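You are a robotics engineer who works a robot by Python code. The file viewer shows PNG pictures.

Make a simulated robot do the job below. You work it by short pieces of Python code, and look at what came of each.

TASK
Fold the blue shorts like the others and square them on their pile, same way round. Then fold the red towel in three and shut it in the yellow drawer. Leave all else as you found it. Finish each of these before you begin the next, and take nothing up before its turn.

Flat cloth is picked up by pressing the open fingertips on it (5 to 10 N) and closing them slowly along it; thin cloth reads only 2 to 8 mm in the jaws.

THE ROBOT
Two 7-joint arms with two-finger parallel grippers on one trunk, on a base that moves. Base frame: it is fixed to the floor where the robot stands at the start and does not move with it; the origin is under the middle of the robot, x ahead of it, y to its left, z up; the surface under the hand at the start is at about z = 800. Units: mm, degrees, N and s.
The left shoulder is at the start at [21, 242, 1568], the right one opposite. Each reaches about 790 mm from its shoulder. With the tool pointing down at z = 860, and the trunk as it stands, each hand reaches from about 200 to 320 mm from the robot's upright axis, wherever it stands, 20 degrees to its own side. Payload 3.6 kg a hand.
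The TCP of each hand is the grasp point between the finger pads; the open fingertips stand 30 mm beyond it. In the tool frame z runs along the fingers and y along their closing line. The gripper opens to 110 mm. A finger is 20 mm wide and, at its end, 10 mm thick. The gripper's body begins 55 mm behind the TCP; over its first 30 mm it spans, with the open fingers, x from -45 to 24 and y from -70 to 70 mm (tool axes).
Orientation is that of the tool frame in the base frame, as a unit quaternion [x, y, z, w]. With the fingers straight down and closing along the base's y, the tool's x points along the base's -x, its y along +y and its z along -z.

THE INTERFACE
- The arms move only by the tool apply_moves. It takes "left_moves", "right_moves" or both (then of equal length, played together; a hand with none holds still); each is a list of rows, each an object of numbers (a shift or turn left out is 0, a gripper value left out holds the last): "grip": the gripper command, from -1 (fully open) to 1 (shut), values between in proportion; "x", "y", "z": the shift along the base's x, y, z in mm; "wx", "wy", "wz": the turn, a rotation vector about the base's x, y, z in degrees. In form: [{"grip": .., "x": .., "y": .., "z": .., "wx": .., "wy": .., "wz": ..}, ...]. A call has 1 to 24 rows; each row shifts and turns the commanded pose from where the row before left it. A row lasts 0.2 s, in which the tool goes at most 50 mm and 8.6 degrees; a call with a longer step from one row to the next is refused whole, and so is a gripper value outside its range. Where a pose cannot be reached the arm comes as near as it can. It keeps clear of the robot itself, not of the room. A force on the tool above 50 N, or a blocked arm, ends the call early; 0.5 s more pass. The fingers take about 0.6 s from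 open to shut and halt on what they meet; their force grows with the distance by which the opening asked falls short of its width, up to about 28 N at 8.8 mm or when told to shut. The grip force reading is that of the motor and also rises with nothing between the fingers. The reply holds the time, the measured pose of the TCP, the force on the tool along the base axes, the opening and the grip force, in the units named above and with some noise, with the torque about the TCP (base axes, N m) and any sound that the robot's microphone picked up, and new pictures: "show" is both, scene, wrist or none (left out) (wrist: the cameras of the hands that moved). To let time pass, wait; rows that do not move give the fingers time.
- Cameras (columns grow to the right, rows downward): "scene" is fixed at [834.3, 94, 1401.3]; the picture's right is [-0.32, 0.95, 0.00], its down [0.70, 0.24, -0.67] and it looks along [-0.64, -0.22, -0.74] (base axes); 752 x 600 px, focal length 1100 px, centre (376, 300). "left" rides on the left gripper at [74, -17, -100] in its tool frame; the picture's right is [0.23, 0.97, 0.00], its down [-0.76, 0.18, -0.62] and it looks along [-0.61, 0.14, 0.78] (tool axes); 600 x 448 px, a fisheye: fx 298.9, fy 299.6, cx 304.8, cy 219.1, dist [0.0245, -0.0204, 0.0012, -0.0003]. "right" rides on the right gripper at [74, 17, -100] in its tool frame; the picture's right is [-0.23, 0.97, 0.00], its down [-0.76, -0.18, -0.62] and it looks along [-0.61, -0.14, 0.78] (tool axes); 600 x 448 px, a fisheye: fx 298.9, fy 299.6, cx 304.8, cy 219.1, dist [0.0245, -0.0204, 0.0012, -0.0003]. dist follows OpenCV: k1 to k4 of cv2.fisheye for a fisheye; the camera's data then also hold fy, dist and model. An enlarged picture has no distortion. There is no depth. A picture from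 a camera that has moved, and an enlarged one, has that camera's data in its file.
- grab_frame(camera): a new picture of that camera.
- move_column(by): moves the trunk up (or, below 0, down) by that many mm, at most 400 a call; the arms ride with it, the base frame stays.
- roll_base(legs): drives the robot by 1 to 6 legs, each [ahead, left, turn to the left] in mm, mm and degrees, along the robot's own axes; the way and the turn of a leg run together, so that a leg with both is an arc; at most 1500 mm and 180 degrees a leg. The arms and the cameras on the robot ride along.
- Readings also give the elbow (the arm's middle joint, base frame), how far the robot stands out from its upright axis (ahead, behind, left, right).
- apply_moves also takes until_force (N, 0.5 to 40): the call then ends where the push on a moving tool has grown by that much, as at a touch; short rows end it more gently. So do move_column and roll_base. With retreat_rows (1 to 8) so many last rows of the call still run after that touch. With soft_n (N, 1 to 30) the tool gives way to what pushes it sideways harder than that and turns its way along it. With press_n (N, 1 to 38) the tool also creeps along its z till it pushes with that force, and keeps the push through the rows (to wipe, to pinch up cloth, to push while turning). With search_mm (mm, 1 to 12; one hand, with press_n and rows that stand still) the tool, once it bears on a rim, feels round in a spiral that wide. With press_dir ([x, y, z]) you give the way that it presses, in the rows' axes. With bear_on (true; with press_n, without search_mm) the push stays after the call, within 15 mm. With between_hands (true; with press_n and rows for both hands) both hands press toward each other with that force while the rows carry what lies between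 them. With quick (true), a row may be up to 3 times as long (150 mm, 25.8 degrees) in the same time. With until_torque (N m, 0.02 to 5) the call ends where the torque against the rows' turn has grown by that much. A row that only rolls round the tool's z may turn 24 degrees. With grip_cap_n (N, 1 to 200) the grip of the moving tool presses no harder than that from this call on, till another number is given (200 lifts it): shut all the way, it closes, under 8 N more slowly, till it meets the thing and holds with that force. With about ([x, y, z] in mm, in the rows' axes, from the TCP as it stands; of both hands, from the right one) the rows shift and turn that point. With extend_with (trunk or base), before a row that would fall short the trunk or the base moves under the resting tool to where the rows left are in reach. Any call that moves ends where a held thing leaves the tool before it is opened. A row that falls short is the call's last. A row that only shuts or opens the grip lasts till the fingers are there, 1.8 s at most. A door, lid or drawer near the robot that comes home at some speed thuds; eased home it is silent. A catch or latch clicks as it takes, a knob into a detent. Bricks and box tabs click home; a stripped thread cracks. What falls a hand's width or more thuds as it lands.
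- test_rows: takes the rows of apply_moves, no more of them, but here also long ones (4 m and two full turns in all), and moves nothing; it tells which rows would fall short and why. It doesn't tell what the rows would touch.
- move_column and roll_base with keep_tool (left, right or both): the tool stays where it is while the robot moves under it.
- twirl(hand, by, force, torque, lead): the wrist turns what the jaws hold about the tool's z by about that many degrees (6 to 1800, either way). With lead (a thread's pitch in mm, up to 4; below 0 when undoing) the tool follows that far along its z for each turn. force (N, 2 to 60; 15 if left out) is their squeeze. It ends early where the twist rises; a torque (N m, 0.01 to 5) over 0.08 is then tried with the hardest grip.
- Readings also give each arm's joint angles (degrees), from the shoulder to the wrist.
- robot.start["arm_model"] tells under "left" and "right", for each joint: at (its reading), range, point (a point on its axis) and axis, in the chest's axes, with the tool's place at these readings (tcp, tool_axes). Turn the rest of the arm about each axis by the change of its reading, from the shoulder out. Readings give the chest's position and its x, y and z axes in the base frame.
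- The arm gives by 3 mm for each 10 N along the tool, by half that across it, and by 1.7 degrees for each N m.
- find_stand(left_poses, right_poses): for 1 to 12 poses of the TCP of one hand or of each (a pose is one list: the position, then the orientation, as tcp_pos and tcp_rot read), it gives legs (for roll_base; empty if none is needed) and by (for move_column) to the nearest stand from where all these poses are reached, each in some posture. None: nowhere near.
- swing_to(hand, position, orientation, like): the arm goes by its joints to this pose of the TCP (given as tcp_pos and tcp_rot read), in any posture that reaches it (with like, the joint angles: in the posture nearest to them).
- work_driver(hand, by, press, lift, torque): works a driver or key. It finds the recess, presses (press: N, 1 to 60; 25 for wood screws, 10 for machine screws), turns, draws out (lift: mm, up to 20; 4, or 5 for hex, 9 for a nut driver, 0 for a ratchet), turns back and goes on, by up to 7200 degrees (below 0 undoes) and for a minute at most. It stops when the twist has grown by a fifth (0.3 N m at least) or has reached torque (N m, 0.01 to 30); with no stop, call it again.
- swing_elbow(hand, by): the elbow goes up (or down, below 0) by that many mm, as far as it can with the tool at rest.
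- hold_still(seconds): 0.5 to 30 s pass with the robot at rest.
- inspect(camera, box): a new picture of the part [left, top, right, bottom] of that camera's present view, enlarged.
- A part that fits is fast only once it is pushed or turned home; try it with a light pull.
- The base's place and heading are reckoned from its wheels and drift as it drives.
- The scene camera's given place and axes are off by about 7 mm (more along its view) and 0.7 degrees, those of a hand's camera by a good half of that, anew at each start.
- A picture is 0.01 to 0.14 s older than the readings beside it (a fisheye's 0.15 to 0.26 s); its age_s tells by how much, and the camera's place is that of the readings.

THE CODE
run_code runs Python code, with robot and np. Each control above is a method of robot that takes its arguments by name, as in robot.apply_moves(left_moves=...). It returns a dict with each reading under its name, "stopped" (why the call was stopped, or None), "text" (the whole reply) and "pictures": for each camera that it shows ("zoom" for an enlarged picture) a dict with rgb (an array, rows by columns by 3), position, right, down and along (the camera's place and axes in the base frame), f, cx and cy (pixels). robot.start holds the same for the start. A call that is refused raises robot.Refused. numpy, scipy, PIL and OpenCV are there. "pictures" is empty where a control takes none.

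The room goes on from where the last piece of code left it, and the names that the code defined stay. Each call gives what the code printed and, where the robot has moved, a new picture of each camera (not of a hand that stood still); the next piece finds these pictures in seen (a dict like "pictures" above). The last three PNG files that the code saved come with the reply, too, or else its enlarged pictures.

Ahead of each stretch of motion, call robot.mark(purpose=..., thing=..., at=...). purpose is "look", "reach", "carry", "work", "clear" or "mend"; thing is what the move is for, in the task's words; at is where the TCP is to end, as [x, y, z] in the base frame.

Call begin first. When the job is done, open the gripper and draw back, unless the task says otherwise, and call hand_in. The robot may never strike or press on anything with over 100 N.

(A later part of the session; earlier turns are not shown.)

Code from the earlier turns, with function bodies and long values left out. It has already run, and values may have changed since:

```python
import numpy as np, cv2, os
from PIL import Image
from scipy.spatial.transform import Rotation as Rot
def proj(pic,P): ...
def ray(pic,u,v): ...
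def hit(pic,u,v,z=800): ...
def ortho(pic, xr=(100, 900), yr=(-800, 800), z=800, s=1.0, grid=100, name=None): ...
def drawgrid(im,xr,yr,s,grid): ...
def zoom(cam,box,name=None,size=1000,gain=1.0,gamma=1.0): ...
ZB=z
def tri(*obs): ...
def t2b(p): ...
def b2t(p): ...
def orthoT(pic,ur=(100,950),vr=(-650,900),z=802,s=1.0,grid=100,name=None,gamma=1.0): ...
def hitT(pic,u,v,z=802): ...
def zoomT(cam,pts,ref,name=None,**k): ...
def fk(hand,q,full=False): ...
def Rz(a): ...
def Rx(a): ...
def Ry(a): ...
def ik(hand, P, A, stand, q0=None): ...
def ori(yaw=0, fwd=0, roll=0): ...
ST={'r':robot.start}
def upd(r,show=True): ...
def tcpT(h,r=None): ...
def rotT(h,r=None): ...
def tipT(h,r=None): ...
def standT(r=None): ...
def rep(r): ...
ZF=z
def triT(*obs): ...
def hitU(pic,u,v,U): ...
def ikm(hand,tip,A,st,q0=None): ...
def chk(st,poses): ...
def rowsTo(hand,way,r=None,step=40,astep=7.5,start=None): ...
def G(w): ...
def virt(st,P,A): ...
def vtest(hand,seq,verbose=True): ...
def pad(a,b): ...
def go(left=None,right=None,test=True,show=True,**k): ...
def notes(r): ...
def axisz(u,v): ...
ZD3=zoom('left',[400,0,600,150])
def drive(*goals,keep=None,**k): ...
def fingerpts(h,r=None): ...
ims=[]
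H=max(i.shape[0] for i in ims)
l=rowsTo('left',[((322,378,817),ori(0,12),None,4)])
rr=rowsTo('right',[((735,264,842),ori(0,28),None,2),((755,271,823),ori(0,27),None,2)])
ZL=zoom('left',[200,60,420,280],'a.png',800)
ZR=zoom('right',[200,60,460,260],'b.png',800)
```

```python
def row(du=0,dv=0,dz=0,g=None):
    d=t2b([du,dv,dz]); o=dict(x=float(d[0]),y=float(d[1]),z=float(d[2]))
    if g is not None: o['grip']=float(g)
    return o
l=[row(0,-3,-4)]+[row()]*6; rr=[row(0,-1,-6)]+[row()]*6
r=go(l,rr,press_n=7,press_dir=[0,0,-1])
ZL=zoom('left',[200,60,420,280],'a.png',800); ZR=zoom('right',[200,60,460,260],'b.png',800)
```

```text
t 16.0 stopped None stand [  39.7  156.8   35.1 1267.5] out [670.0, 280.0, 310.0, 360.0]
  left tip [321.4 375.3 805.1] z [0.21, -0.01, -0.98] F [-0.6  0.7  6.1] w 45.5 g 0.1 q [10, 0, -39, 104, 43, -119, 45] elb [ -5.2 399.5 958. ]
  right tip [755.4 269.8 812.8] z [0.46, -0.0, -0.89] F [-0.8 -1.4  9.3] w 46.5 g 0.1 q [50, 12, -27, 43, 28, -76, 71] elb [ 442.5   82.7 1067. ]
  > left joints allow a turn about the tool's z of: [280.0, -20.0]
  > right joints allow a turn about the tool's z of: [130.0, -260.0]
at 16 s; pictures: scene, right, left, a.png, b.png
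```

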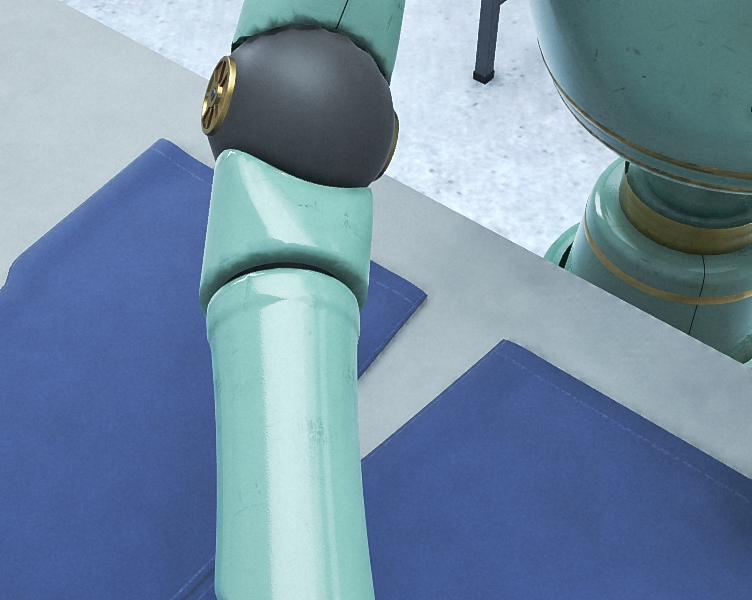

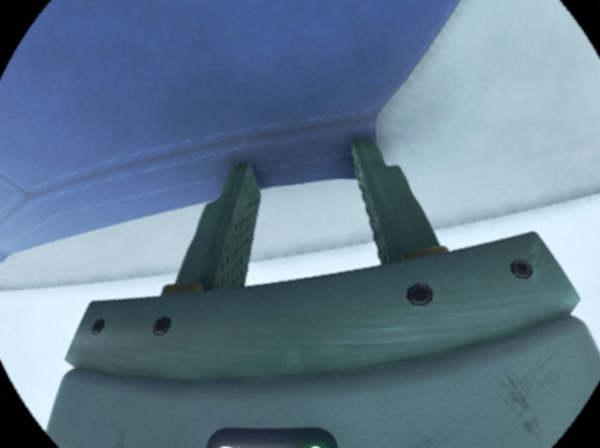

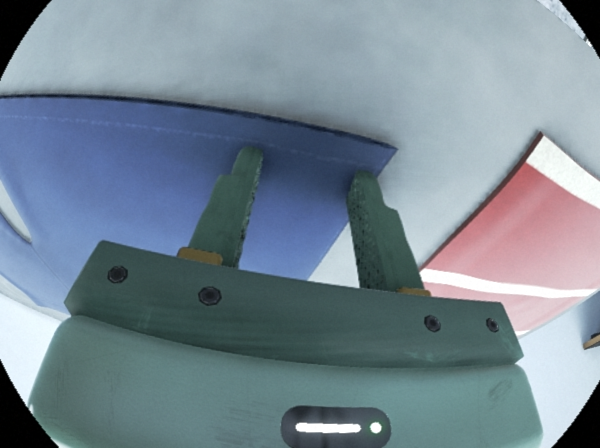

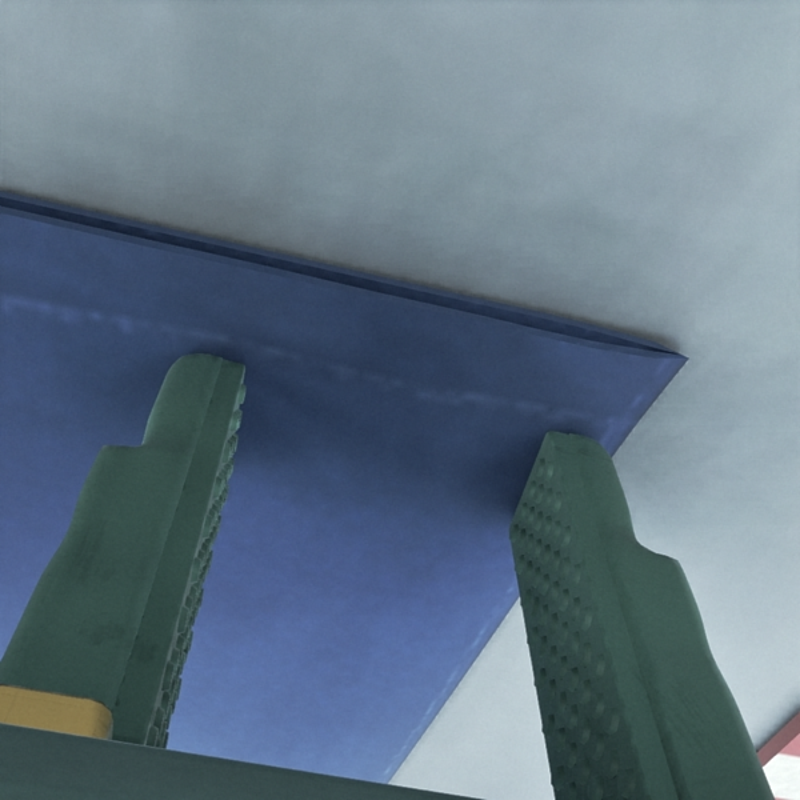

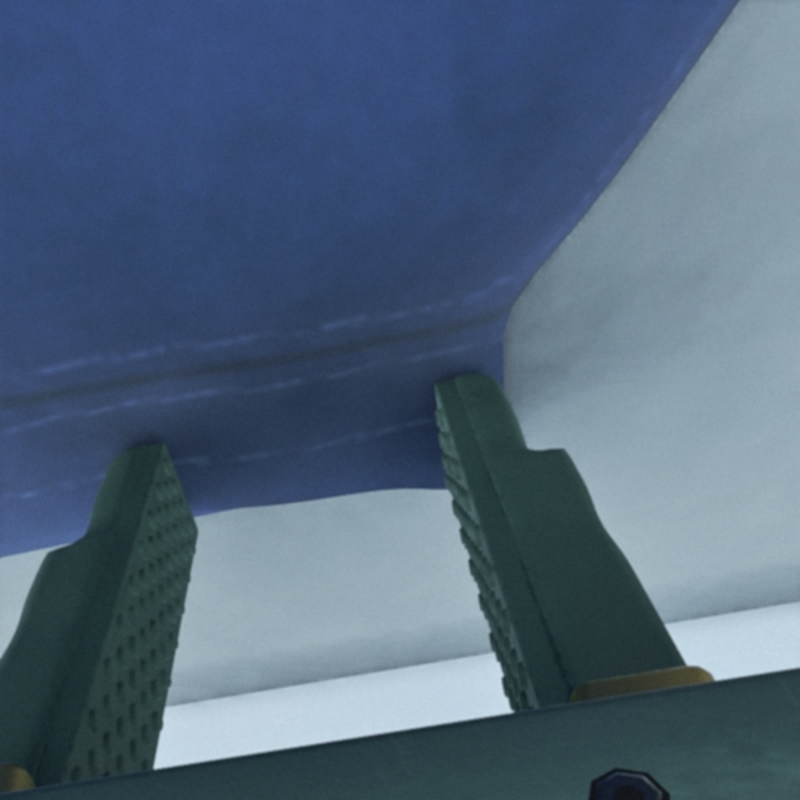

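```python
ws=np.linspace(46,0,11)[1:]
cl=[row(0,-1.9,0,G(w)) for w in ws]+[row(g=1)]*2
r=go(cl,cl,press_n=7,press_dir=[0,0,-1])
ZL=zoom('left',[200,60,420,280],'a.png',800); ZR=zoom('right',[200,60,460,260],'b.png',800)
```

```text
t 18.6 stopped None stand [  39.7  156.8   35.1 1267.5] out [660.0, 280.0, 310.0, 370.0]
  left tip [322.  357.  805.2] z [0.22, 0.0, -0.98] F [1.7 0.9 7.2] w 6.4 g 6.3 q [10, -1, -41, 104, 41, -118, 46] elb [ -5.5 388.5 956.8]
  right tip [754.9 252.1 812.8] z [0.46, 0.01, -0.89] F [0.1 2.2 8.2] w 8.3 g 8.4 q [47, 14, -25, 49, 30, -79, 71] elb [ 440.1   62.7 1056. ]
  > left joints allow a turn about the tool's z of: [280.0, -10.0]
  > right joints allow a turn about the tool's z of: [140.0, -260.0]
at 19 s; pictures: scene, right, left, a.png, b.png
```

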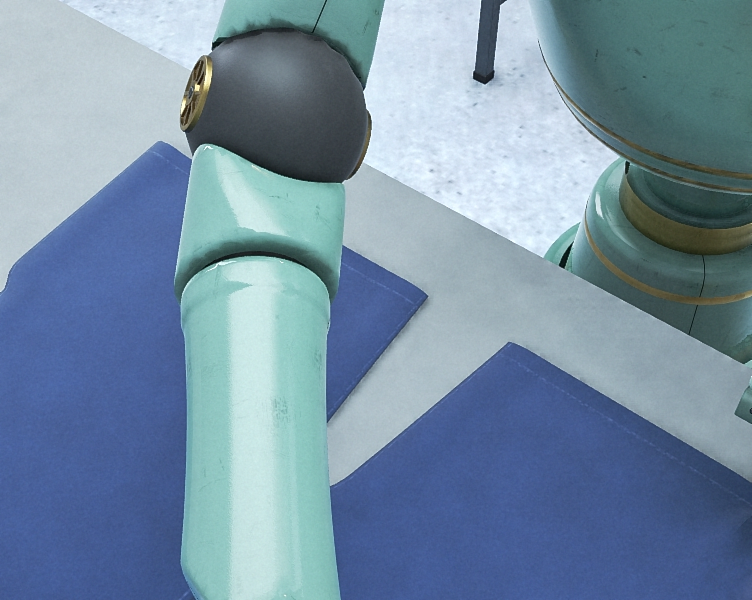

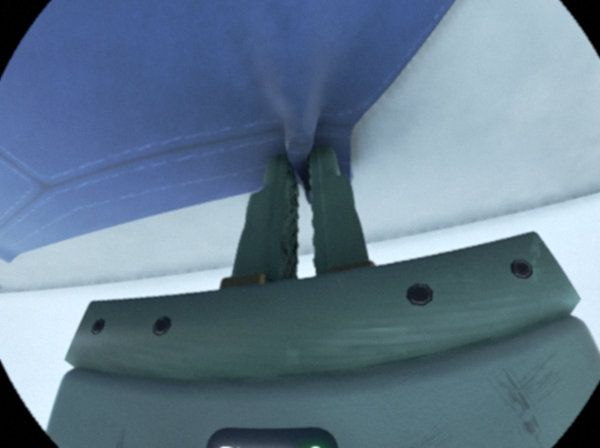

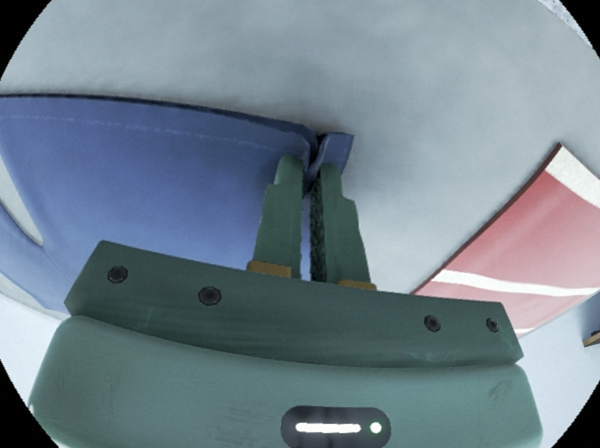

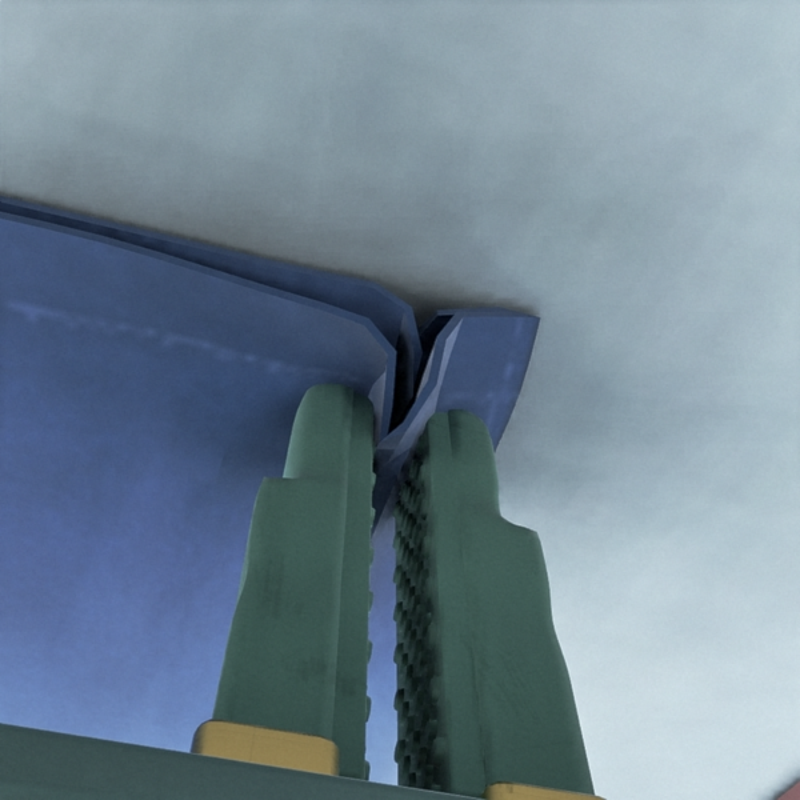

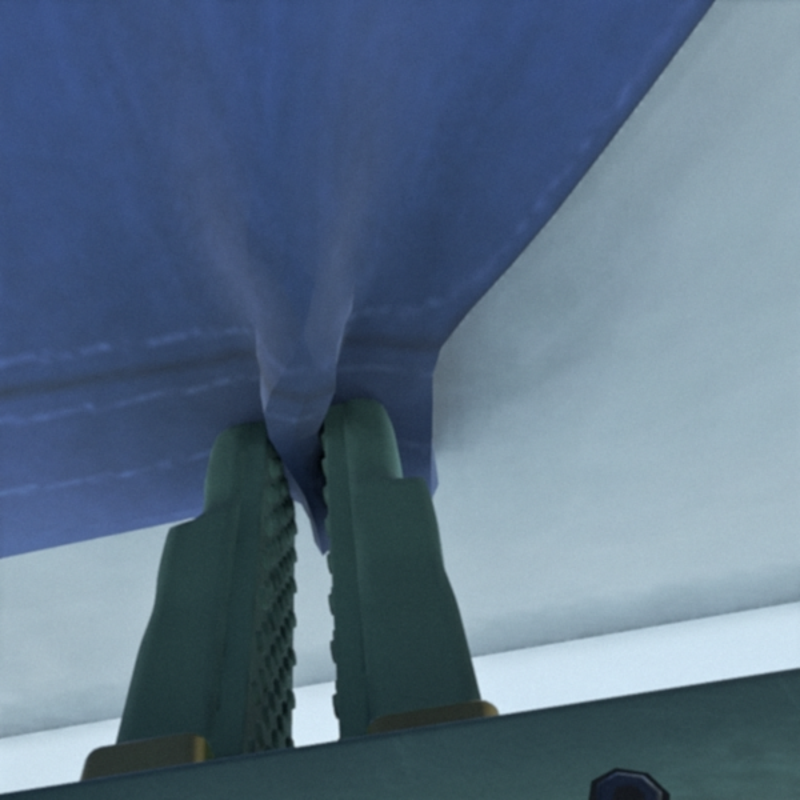

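```python
robot.mark(purpose='work',thing='blue shorts',at=t2b([318,-165,850]).tolist())
l=rowsTo('left',[((322,345,830),None,None,2),((322,275,900),ori(0,8),None,5)])
rr=rowsTo('right',[((754,246,830),None,None,2),((752,215,865),ori(0,27,15),None,5)])
r=go(l,rr)
```

```text
t 21.5 stopped None stand [  39.6  156.8   35.1 1266.9] out [630.0, 280.0, 300.0, 430.0]
  left tip [321.1 274.6 896.9] z [0.13, 0.0, -0.99] F [0.2 0.4 0. ] w 6.2 g 5.3 q [53, 4, -83, 109, 88, -126, 105] elb [ 138.7  512.5 1060.1]
  right tip [752.3 212.8 861.2] z [0.45, 0.22, -0.86] F [-0.7  0.6 -0.3] w 8.1 g 7.8 q [34, 24, -14, 74, 44, -83, 70] elb [ 424.6  -14.3 1029.2]
  > left joints allow a turn about the tool's z of: [270.0, -60.0]
  > right joints allow a turn about the tool's z of: [170.0, -270.0]
at 22 s; pictures: scene, right, left
```

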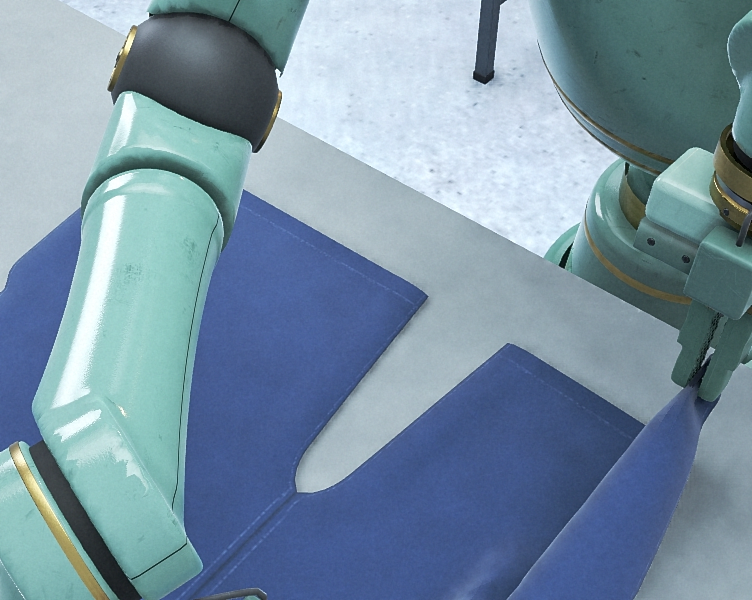

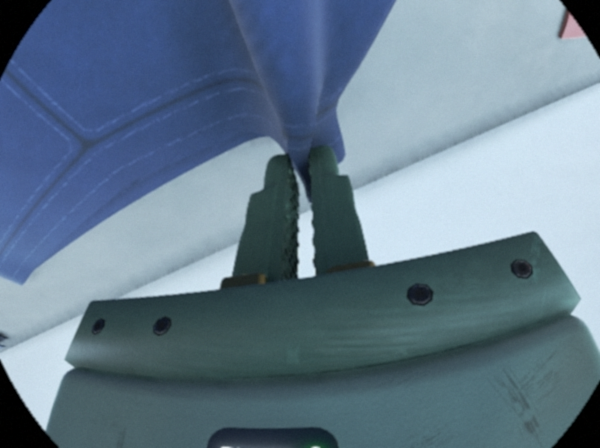

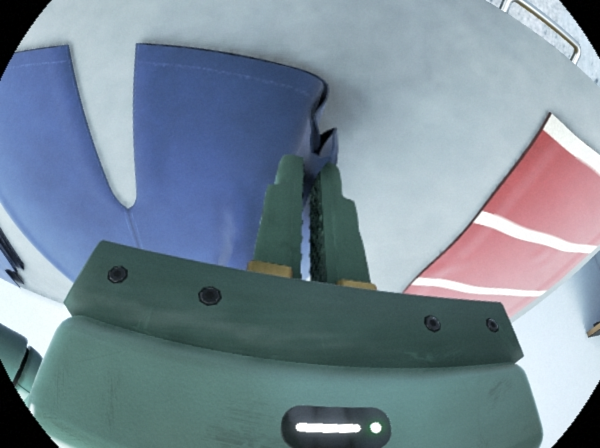

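```python
z=zoom('scene',[460,330,752,600],'a.png',800); z=zoom('right',[150,0,450,200],'b.png',900); z=zoom('left',[220,40,400,280],'c.png',900,gamma=0.8)
```

```text
at 22 s; pictures: a.png, b.png, c.png
```

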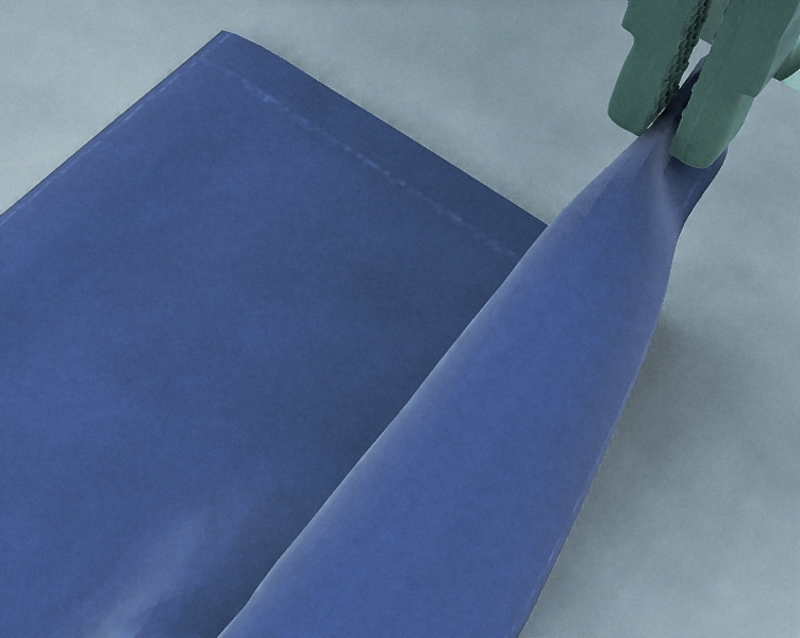

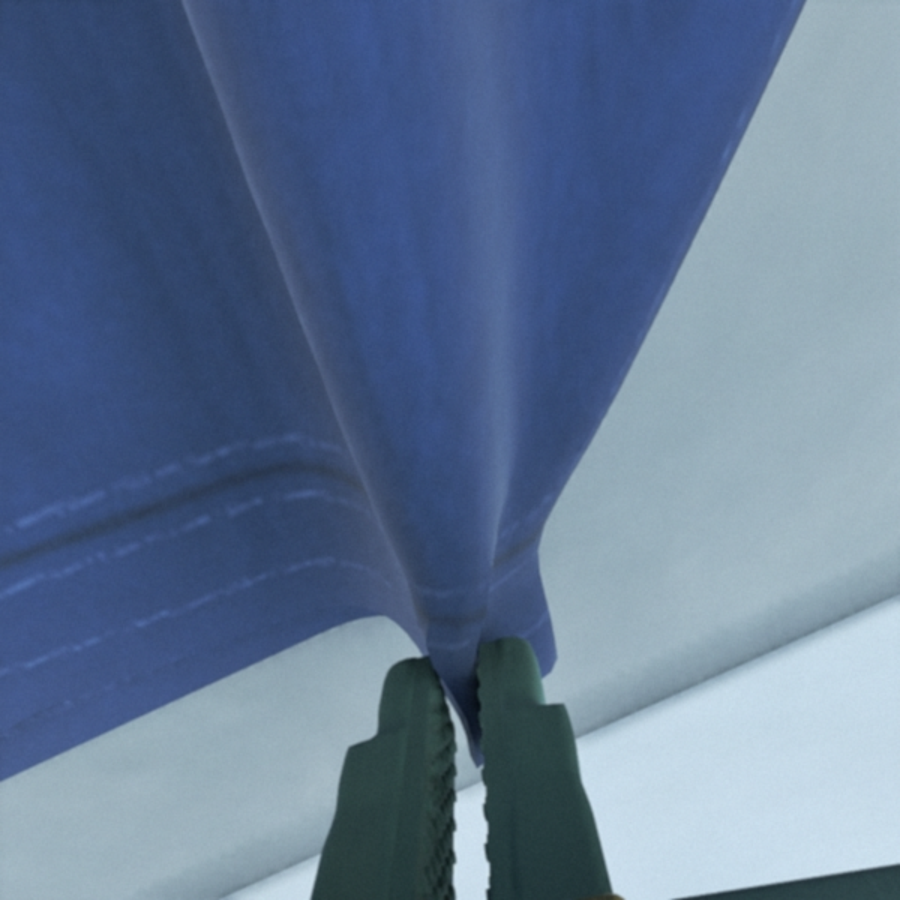

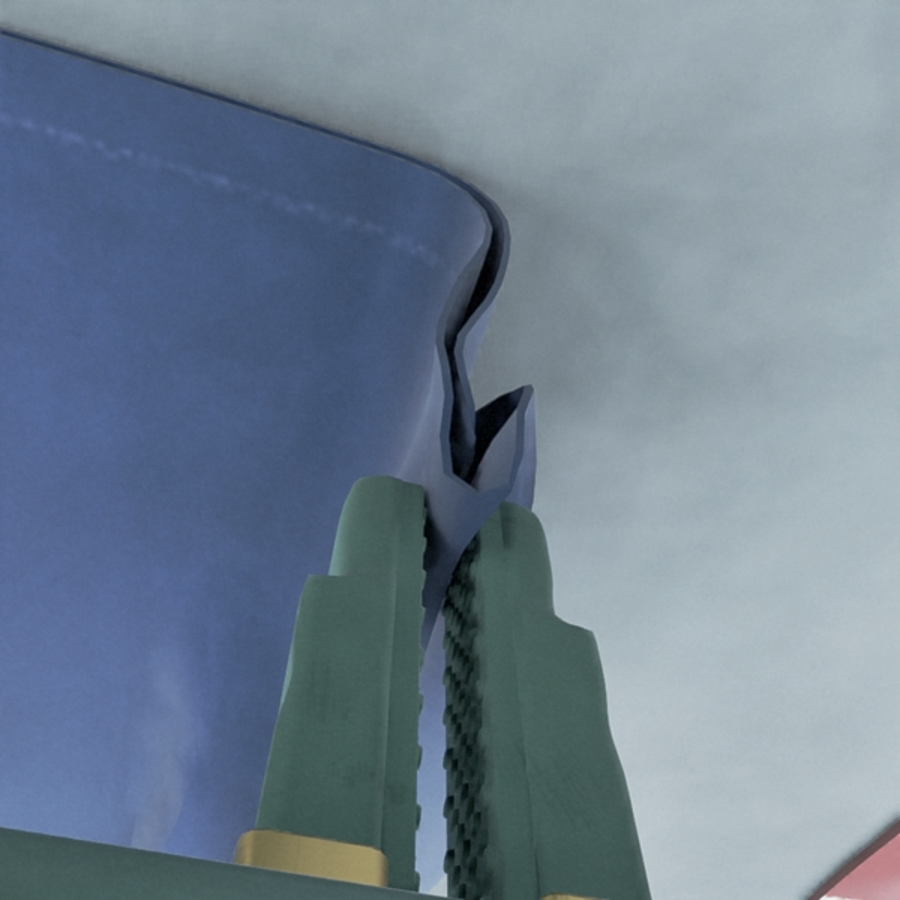

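```python
s=standT()
r=drive((s[0],s[1]-228,s[2]))
```

```text
t 24.4 stopped None stand [  38.3  -71.    34.9 1266.8] out [630.0, 310.0, 300.0, 430.0]
  left tip [318.2  45.3 897.6] z [0.13, 0.0, -0.99] F [-0.1 -0.2  0. ] w 6.2 g 5.3 q [53, 4, -83, 109, 89, -126, 105] elb [ 136.5  285.3 1059.9]
  right tip [748.  -18.5 861.3] z [0.45, 0.22, -0.86] F [-0.5  0.2 -0.1] w 8.1 g 8.1 q [34, 24, -14, 75, 44, -84, 70] elb [ 420.1 -243.9 1027.9]
at 25 s; pictures: scene, right, left
```

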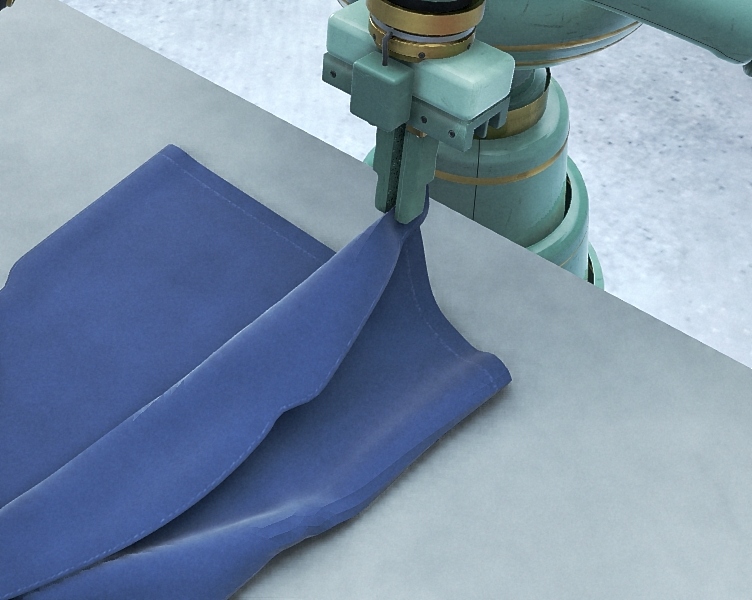

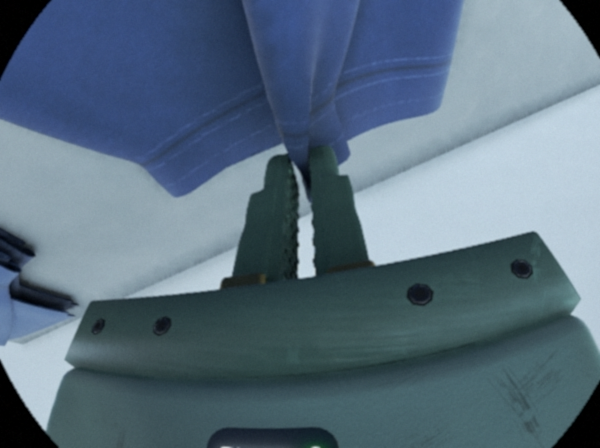

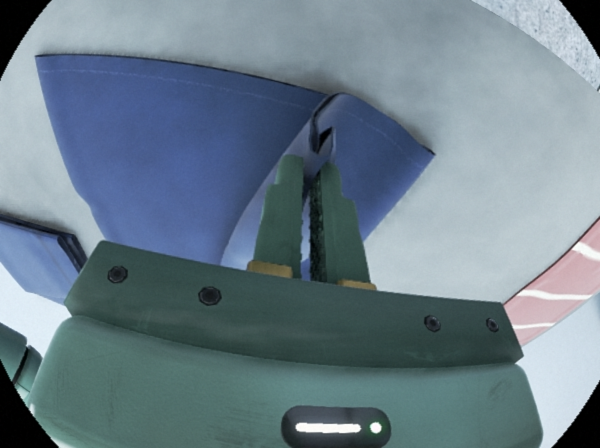

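```python
S5=dict(seen)
z=zoom('right',[100,0,500,230]); orthoT(z,(600,860),(-200,220),z=804,s=2.5,grid=20,name='a.png')
z=zoom('left',[20,30,450,260]); orthoT(z,(240,560),(-280,240),z=804,s=2.2,grid=20,name='b.png')
orthoT(S5['scene'],(200,640),(-280,240),z=804,s=2,grid=50,name='c.png')
```

```text
at 25 s; pictures: a.png, b.png, c.png
```

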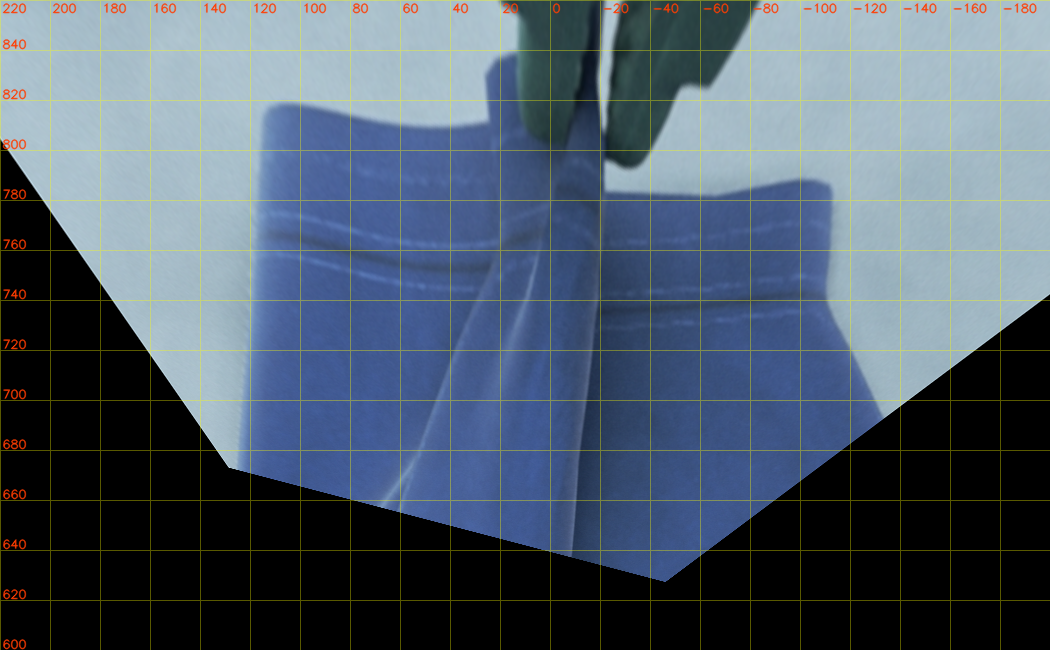

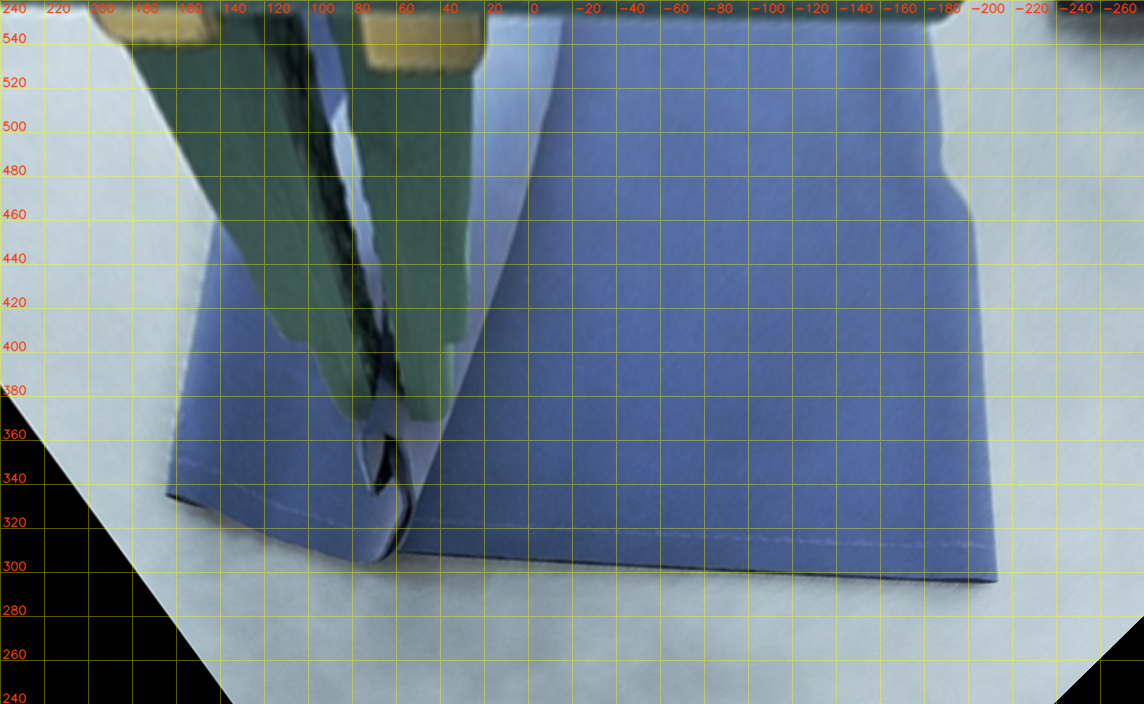

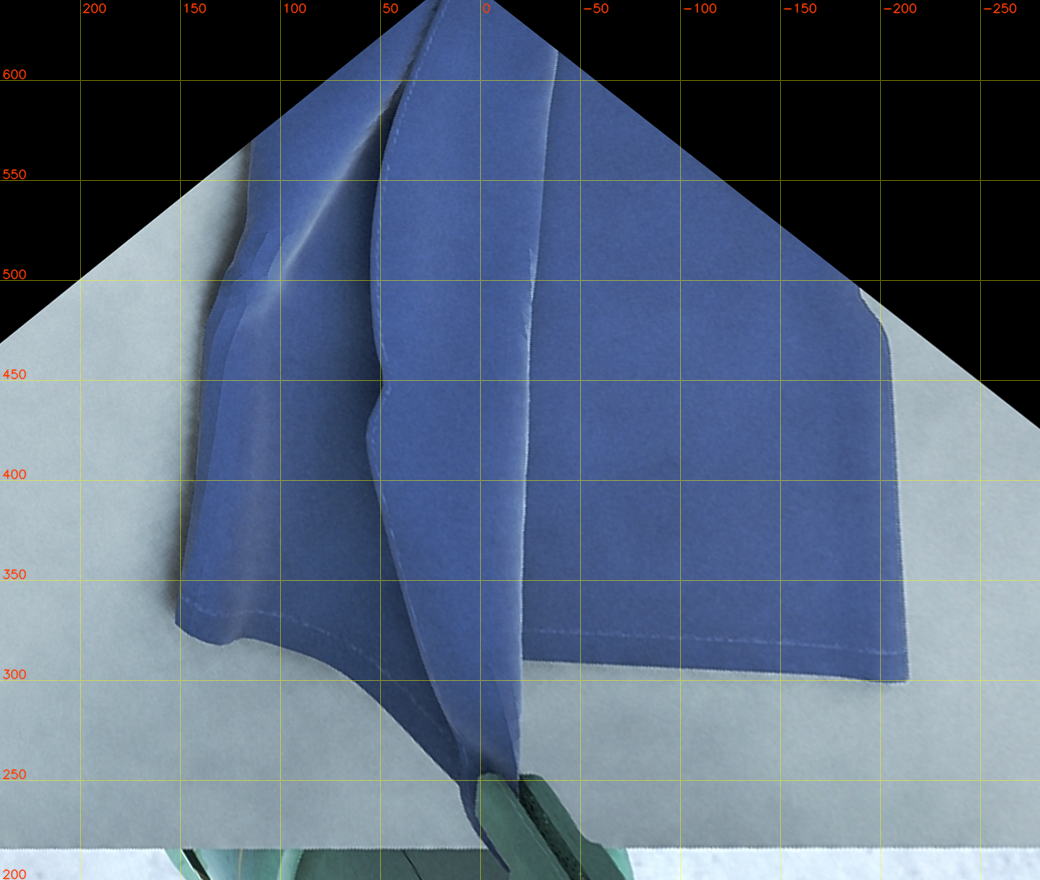

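```python
c=standT()
for psi in (34.9,28):
  for v2 in (-240,-270,-300):
    st=(40,v2,psi,c[3])
    pre=[(c,(325,-20,905),ori(0,8)),(st,(325,-20,905),ori(0,8))]
    for ro in (15,30,40):
        print(st[1:3],'L roll',ro,vtest('left',pre+[(st,(328,-154,832),ori(0,5,ro)),(st,(328,-205,840),ori(0,5,ro*0.7))])[:150])
    print('     R',vtest('right',[(c,(762,-52,838),ori(0,27,45)),(st,(762,-52,838),ori(0,27,45)),(st,(755,-110,850),ori(0,27,45))])[:170])
```

```text
(-240, 34.9) L roll 15 every row is in reach
(-240, 34.9) L roll 30 left hand would fall short: row 4 (row 4: the arm would meet the robot's body; short by 12.0 mm and 2.0 degrees; no clear posture reaches the last pos
(-240, 34.9) L roll 40 left hand would fall short: row 3, 4 (row 3: the arm would meet the robot's body; short by 17.0 mm and 4.0 degrees; no clear posture reaches the last 
     R every row is in reach
(-270, 34.9) L roll 15 every row is in reach
(-270, 34.9) L roll 30 every row is in reach
(-270, 34.9) L roll 40 left hand would fall short: row 4 (row 4: the arm would meet the robot's body; short by 12.0 mm and 3.0 degrees; the last pose is in reach with the tr
     R every row is in reach
(-300, 34.9) L roll 15 every row is in reach
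(-300, 34.9) L roll 30 every row is in reach
(-300, 34.9) L roll 40 every row is in reach
     R every row is in reach
(-240, 28) L roll 15 every row is in reach
(-240, 28) L roll 30 every row is in reach
(-240, 28) L roll 40 left hand would fall short: row 4 (row 4: the arm would meet the robot's body; short by 6.0 mm and 1.0 degrees; the last pose is in reach with the tru
     R every row is in reach
(-270, 28) L roll 15 every row is in reach
(-270, 28) L roll 30 every row is in reach
(-270, 28) L roll 40 every row is in reach
     R right hand would fall short: row 2 (row 2: the arm is stretched; short by 16.0 mm and 0.0 degrees; another posture of the arm reaches the last pose)
(-300, 28) L roll 15 every row is in reach
(-300, 28) L roll 30 every row is in reach
(-300, 28) L roll 40 every row is in reach
     R right hand would fall short: row 2, 3 (row 2: the arm is stretched; short by 43.0 mm and 1.0 degrees; another posture of the arm reaches the last pose)
at 25 s; pictures: scene
```

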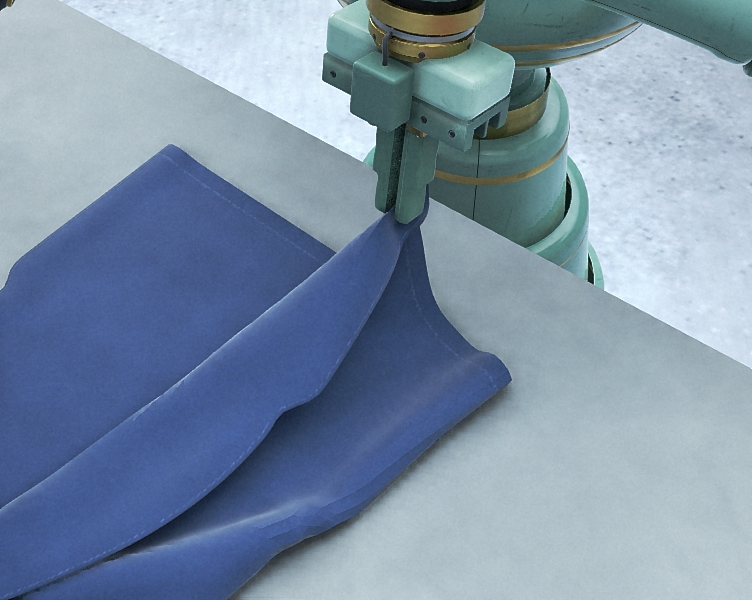

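```python
l=rowsTo('left',[((324,-12,905),ori(0,8),None,5)])
rr=rowsTo('right',[((758,-42,846),ori(0,27,45),None,5)])
r=go(l,rr)
if r:
    s=standT(); r=drive((s[0]+2,-275,s[2]),keep='both')
```

```text
t 26.0 stopped None stand [  38.3  -70.6   34.9 1267. ] out [620.0, 310.0, 300.0, 500.0]
  left tip [323.7 -11.  905.1] z [0.14, 0.0, -0.99] F [0.3 0.  0.1] w 6.2 g 5.5 q [54, -6, -87, 104, 89, -128, 112] elb [ 165.   242.3 1065.9]
  right tip [758.4 -41.3 845.6] z [0.46, 0.63, -0.63] F [-0.4  0.1 -0.3] w 6.4 g 3.5 q [23, 29, -2, 69, 72, -53, 39] elb [ 393.5 -297.1 1015. ]
  > left joints allow a turn about the tool's z of: [280.0, -60.0]
  > right joints allow a turn about the tool's z of: [220.0, -220.0]
t 30.6 stopped None stand [  33.8 -273.1   35.  1267. ] out [730.0, 300.0, 410.0, 330.0]
  left tip [318.8  -7.8 904.9] z [0.14, -0.0, -0.99] F [0.2 0.1 0.1] w 6.2 g 4.7 q [54, 24, -72, 113, 90, -119, 83] elb [  63.   168.9 1077.8]
  right tip [753.2 -35.  846.4] z [0.45, 0.63, -0.63] F [-0.4  0.  -0.1] w 6.2 g 3.3 q [48, 8, -12, 39, 49, -39, 43] elb [ 425.5 -337.7 1058. ]
at 31 s; pictures: scene, right, left
```

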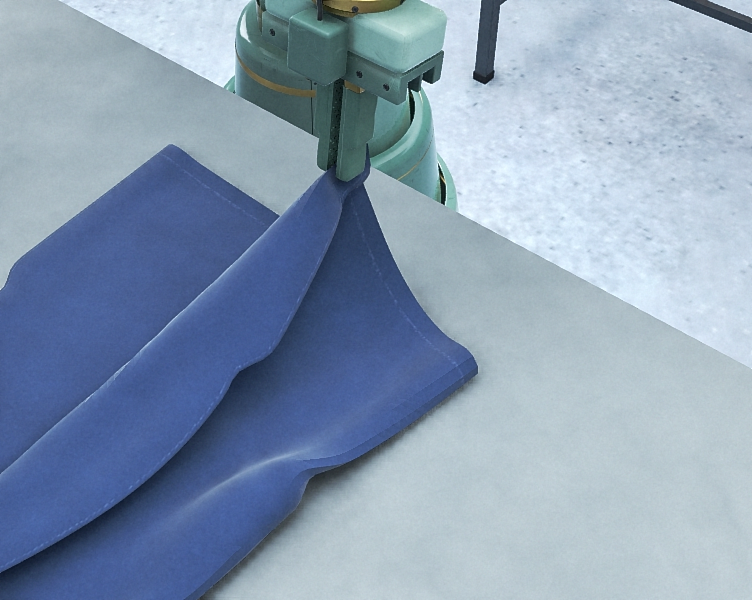

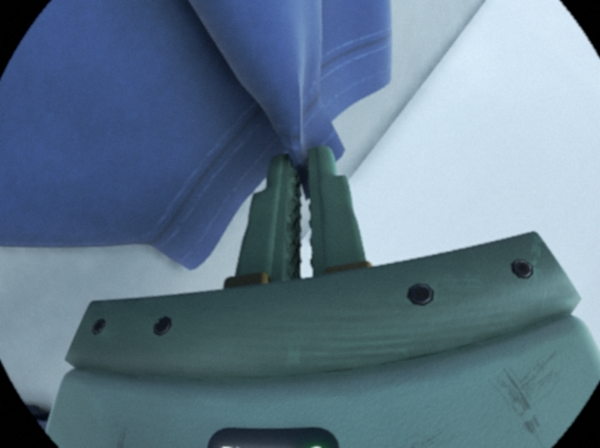

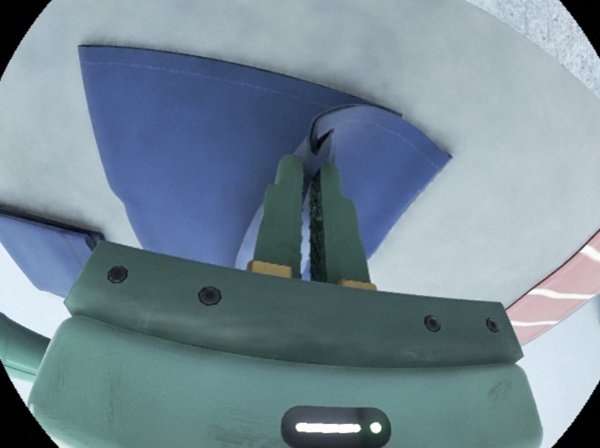

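```python
S6=dict(seen)
z=zoom('right',[100,0,420,290],'c.png',900); orthoT(z,(640,860),(-180,160),z=806,s=3,grid=20,name='a.png')
z=zoom('left',[60,30,470,260]); orthoT(z,(240,560),(-280,200),z=804,s=2.2,grid=20,name='b.png')
```

```text
at 31 s; pictures: c.png, a.png, b.png
```

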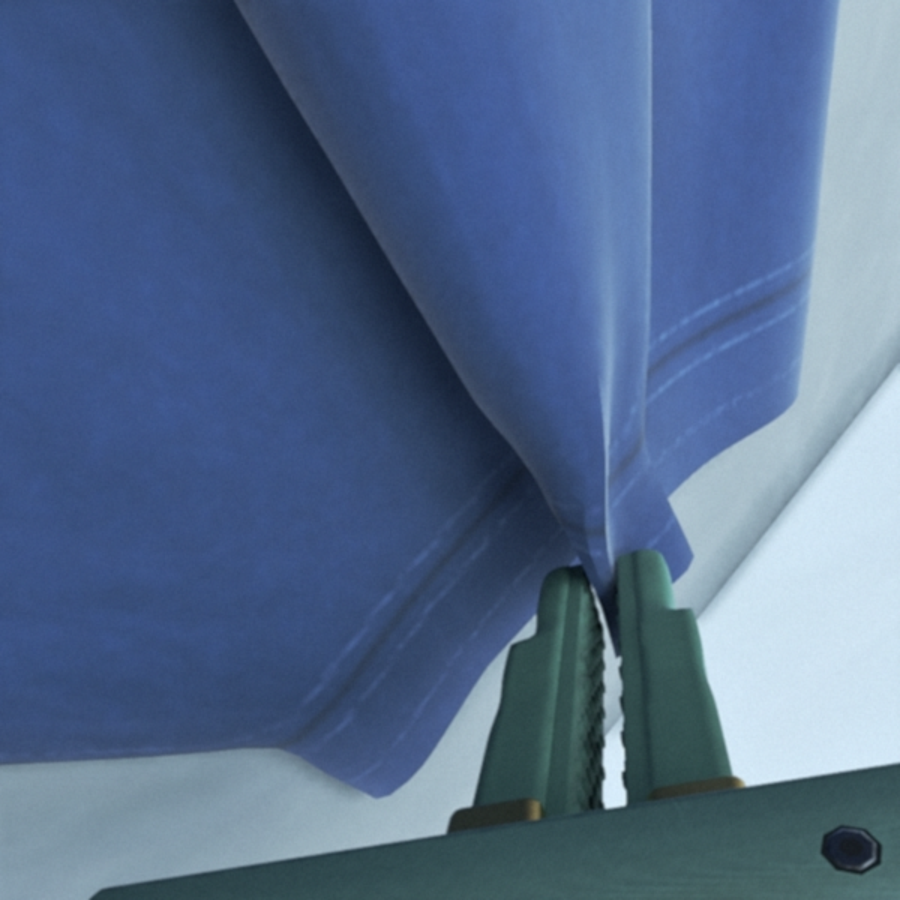

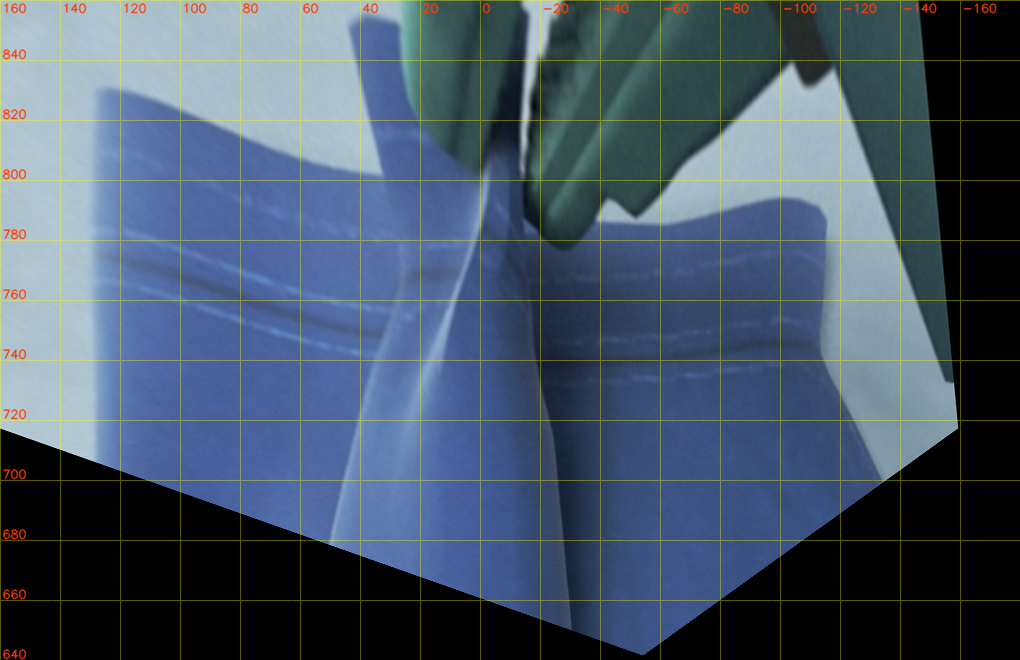

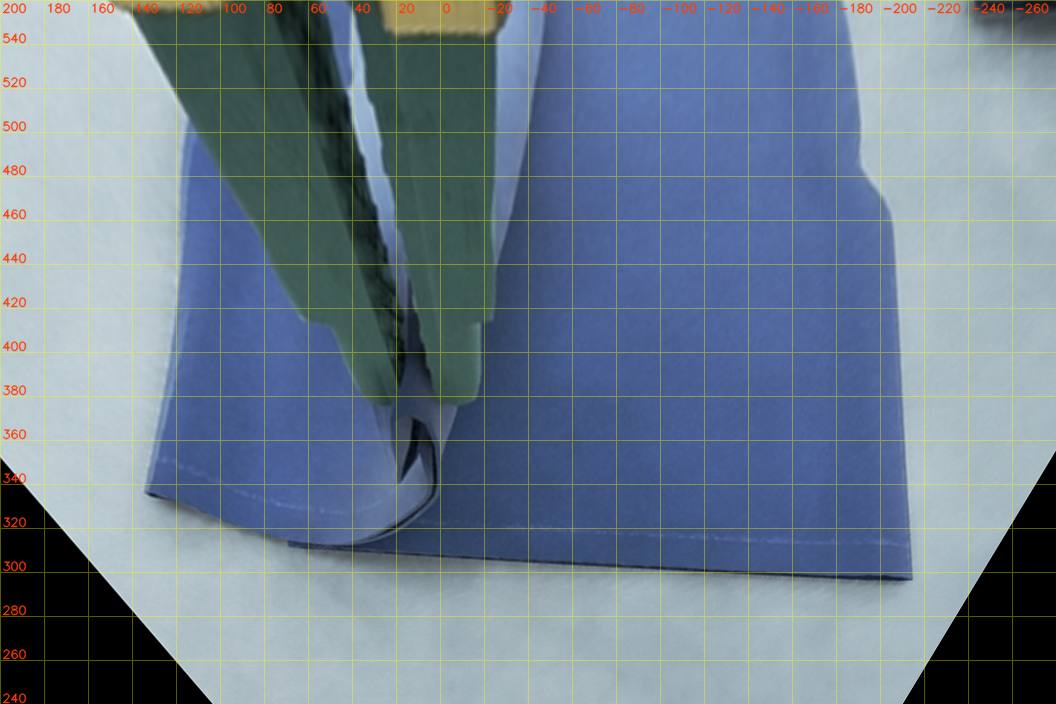

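```python
robot.mark(purpose='work',thing='blue shorts',at=t2b([325,-170,853]).tolist())
l=rowsTo('left',[((323,-80,890),ori(0,7,12),None,3),((327,-135,852),ori(0,5,26),None,3),((328,-156,828),ori(0,5,33),None,2)])
rr=rowsTo('right',[((762,-57,838),ori(0,27,45),None,8)])
r=go(l,rr)
z=zoom('scene',[0,60,480,600],'a.png',900)
```

```text
t 33.1 stopped None stand [  33.7 -273.    35.  1267. ] out [730.0, 300.0, 310.0, 360.0]
  left tip [ 328.3 -156.6  828.2] z [0.08, 0.54, -0.84] F [0.  1.  0.5] w 6.0 g 4.6 q [54, -18, -105, 77, 90, -143, 120] elb [ 180.2  -23.5 1070. ]
  right tip [762.5 -56.7 838.3] z [0.45, 0.63, -0.63] F [-0.7 -0.1 -0.2] w 6.2 g 3.0 q [47, 10, -11, 38, 54, -39, 38] elb [ 429.2 -347.8 1056.9]
  > left joints allow a turn about the tool's z of: [290.0, -50.0]
  > right joints allow a turn about the tool's z of: [210.0, -220.0]
at 33 s; pictures: scene, right, left, a.png
```

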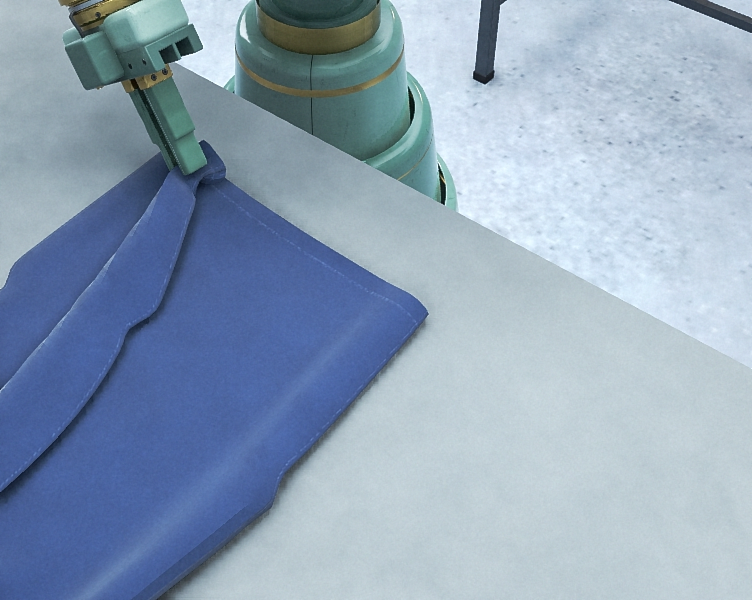

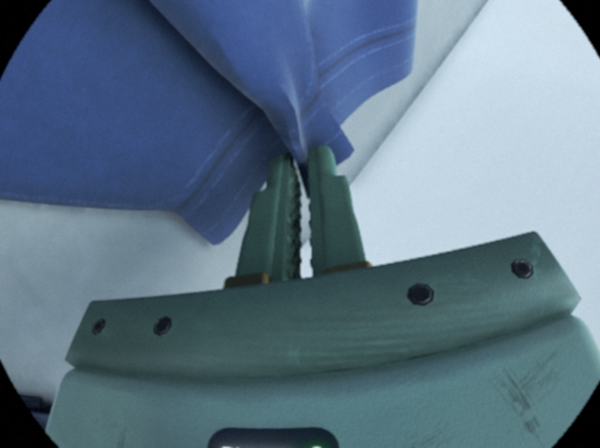

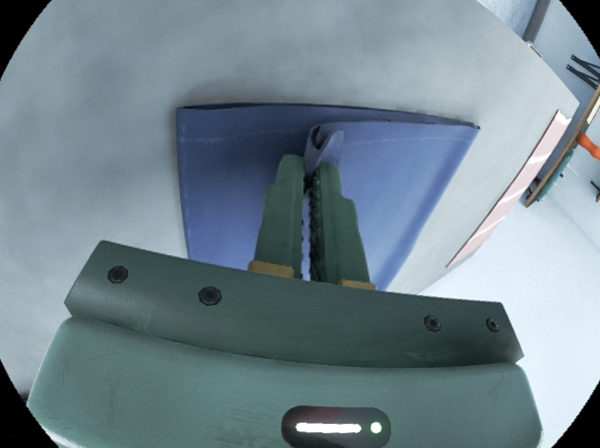

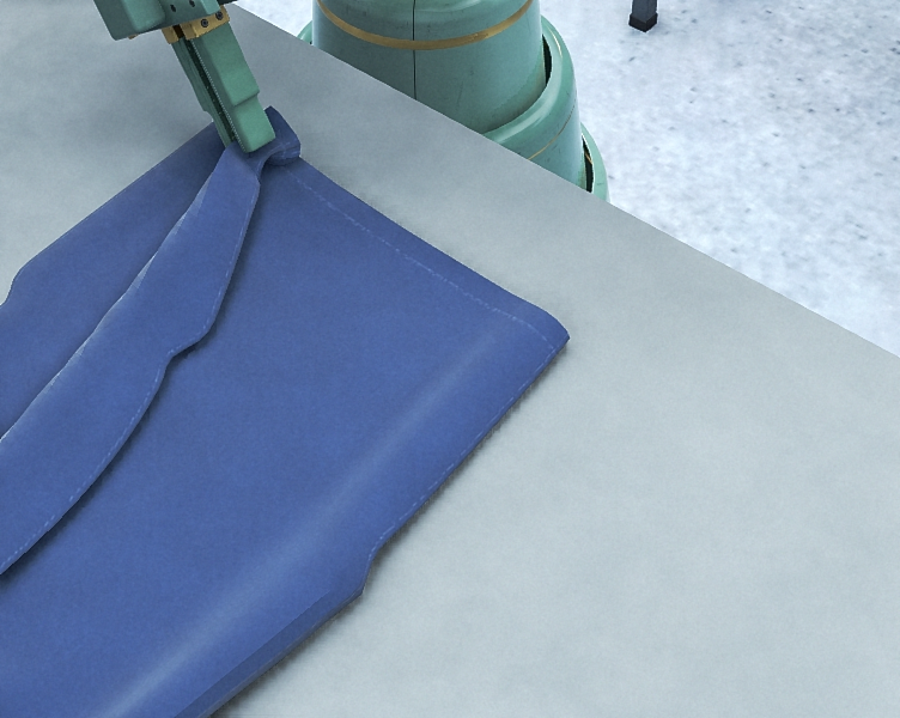

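```python
robot.mark(purpose='clear',thing='blue shorts',at=t2b([326,-228,870]).tolist())
l=rowsTo('left',[((328,-156,829),None,G(18),1),((328,-160,829),ori(0,5,30),G(28),1),((330,-215,828),ori(0,5,15),G(28),5),((332,-228,845),ori(0,5,10),G(28),2)])
rr=rowsTo('right',[((762,-57,839),None,G(18),1),((762,-61,839),ori(0,27,42),G(28),1),((756,-122,834),ori(0,27,28),G(28),5),((750,-140,850),ori(0,27,22),G(28),2)])
r=go(l,rr)
z=zoom('scene',[0,60,480,600],'a.png',900)
```

```text
t 35.4 stopped None stand [  33.7 -273.    35.  1267.3] out [680.0, 300.0, 310.0, 380.0]
  left tip [ 331.4 -227.6  845. ] z [0.09, 0.18, -0.98] F [-0.5  0.5  0.2] w 27.8 g 0.1 q [51, -15, -95, 86, 82, -126, 108] elb [ 170.6  -12.2 1060.9]
  right tip [ 750.2 -140.5  849.9] z [0.45, 0.33, -0.83] F [-0.3 -0.5 -0.1] w 28.3 g 0.0 q [40, 15, -13, 62, 38, -72, 65] elb [ 419.9 -388.6 1034.2]
  > left joints allow a turn about the tool's z of: [280.0, -60.0]
  > right joints allow a turn about the tool's z of: [90.0, -270.0]
at 35 s; pictures: scene, right, left, a.png
```

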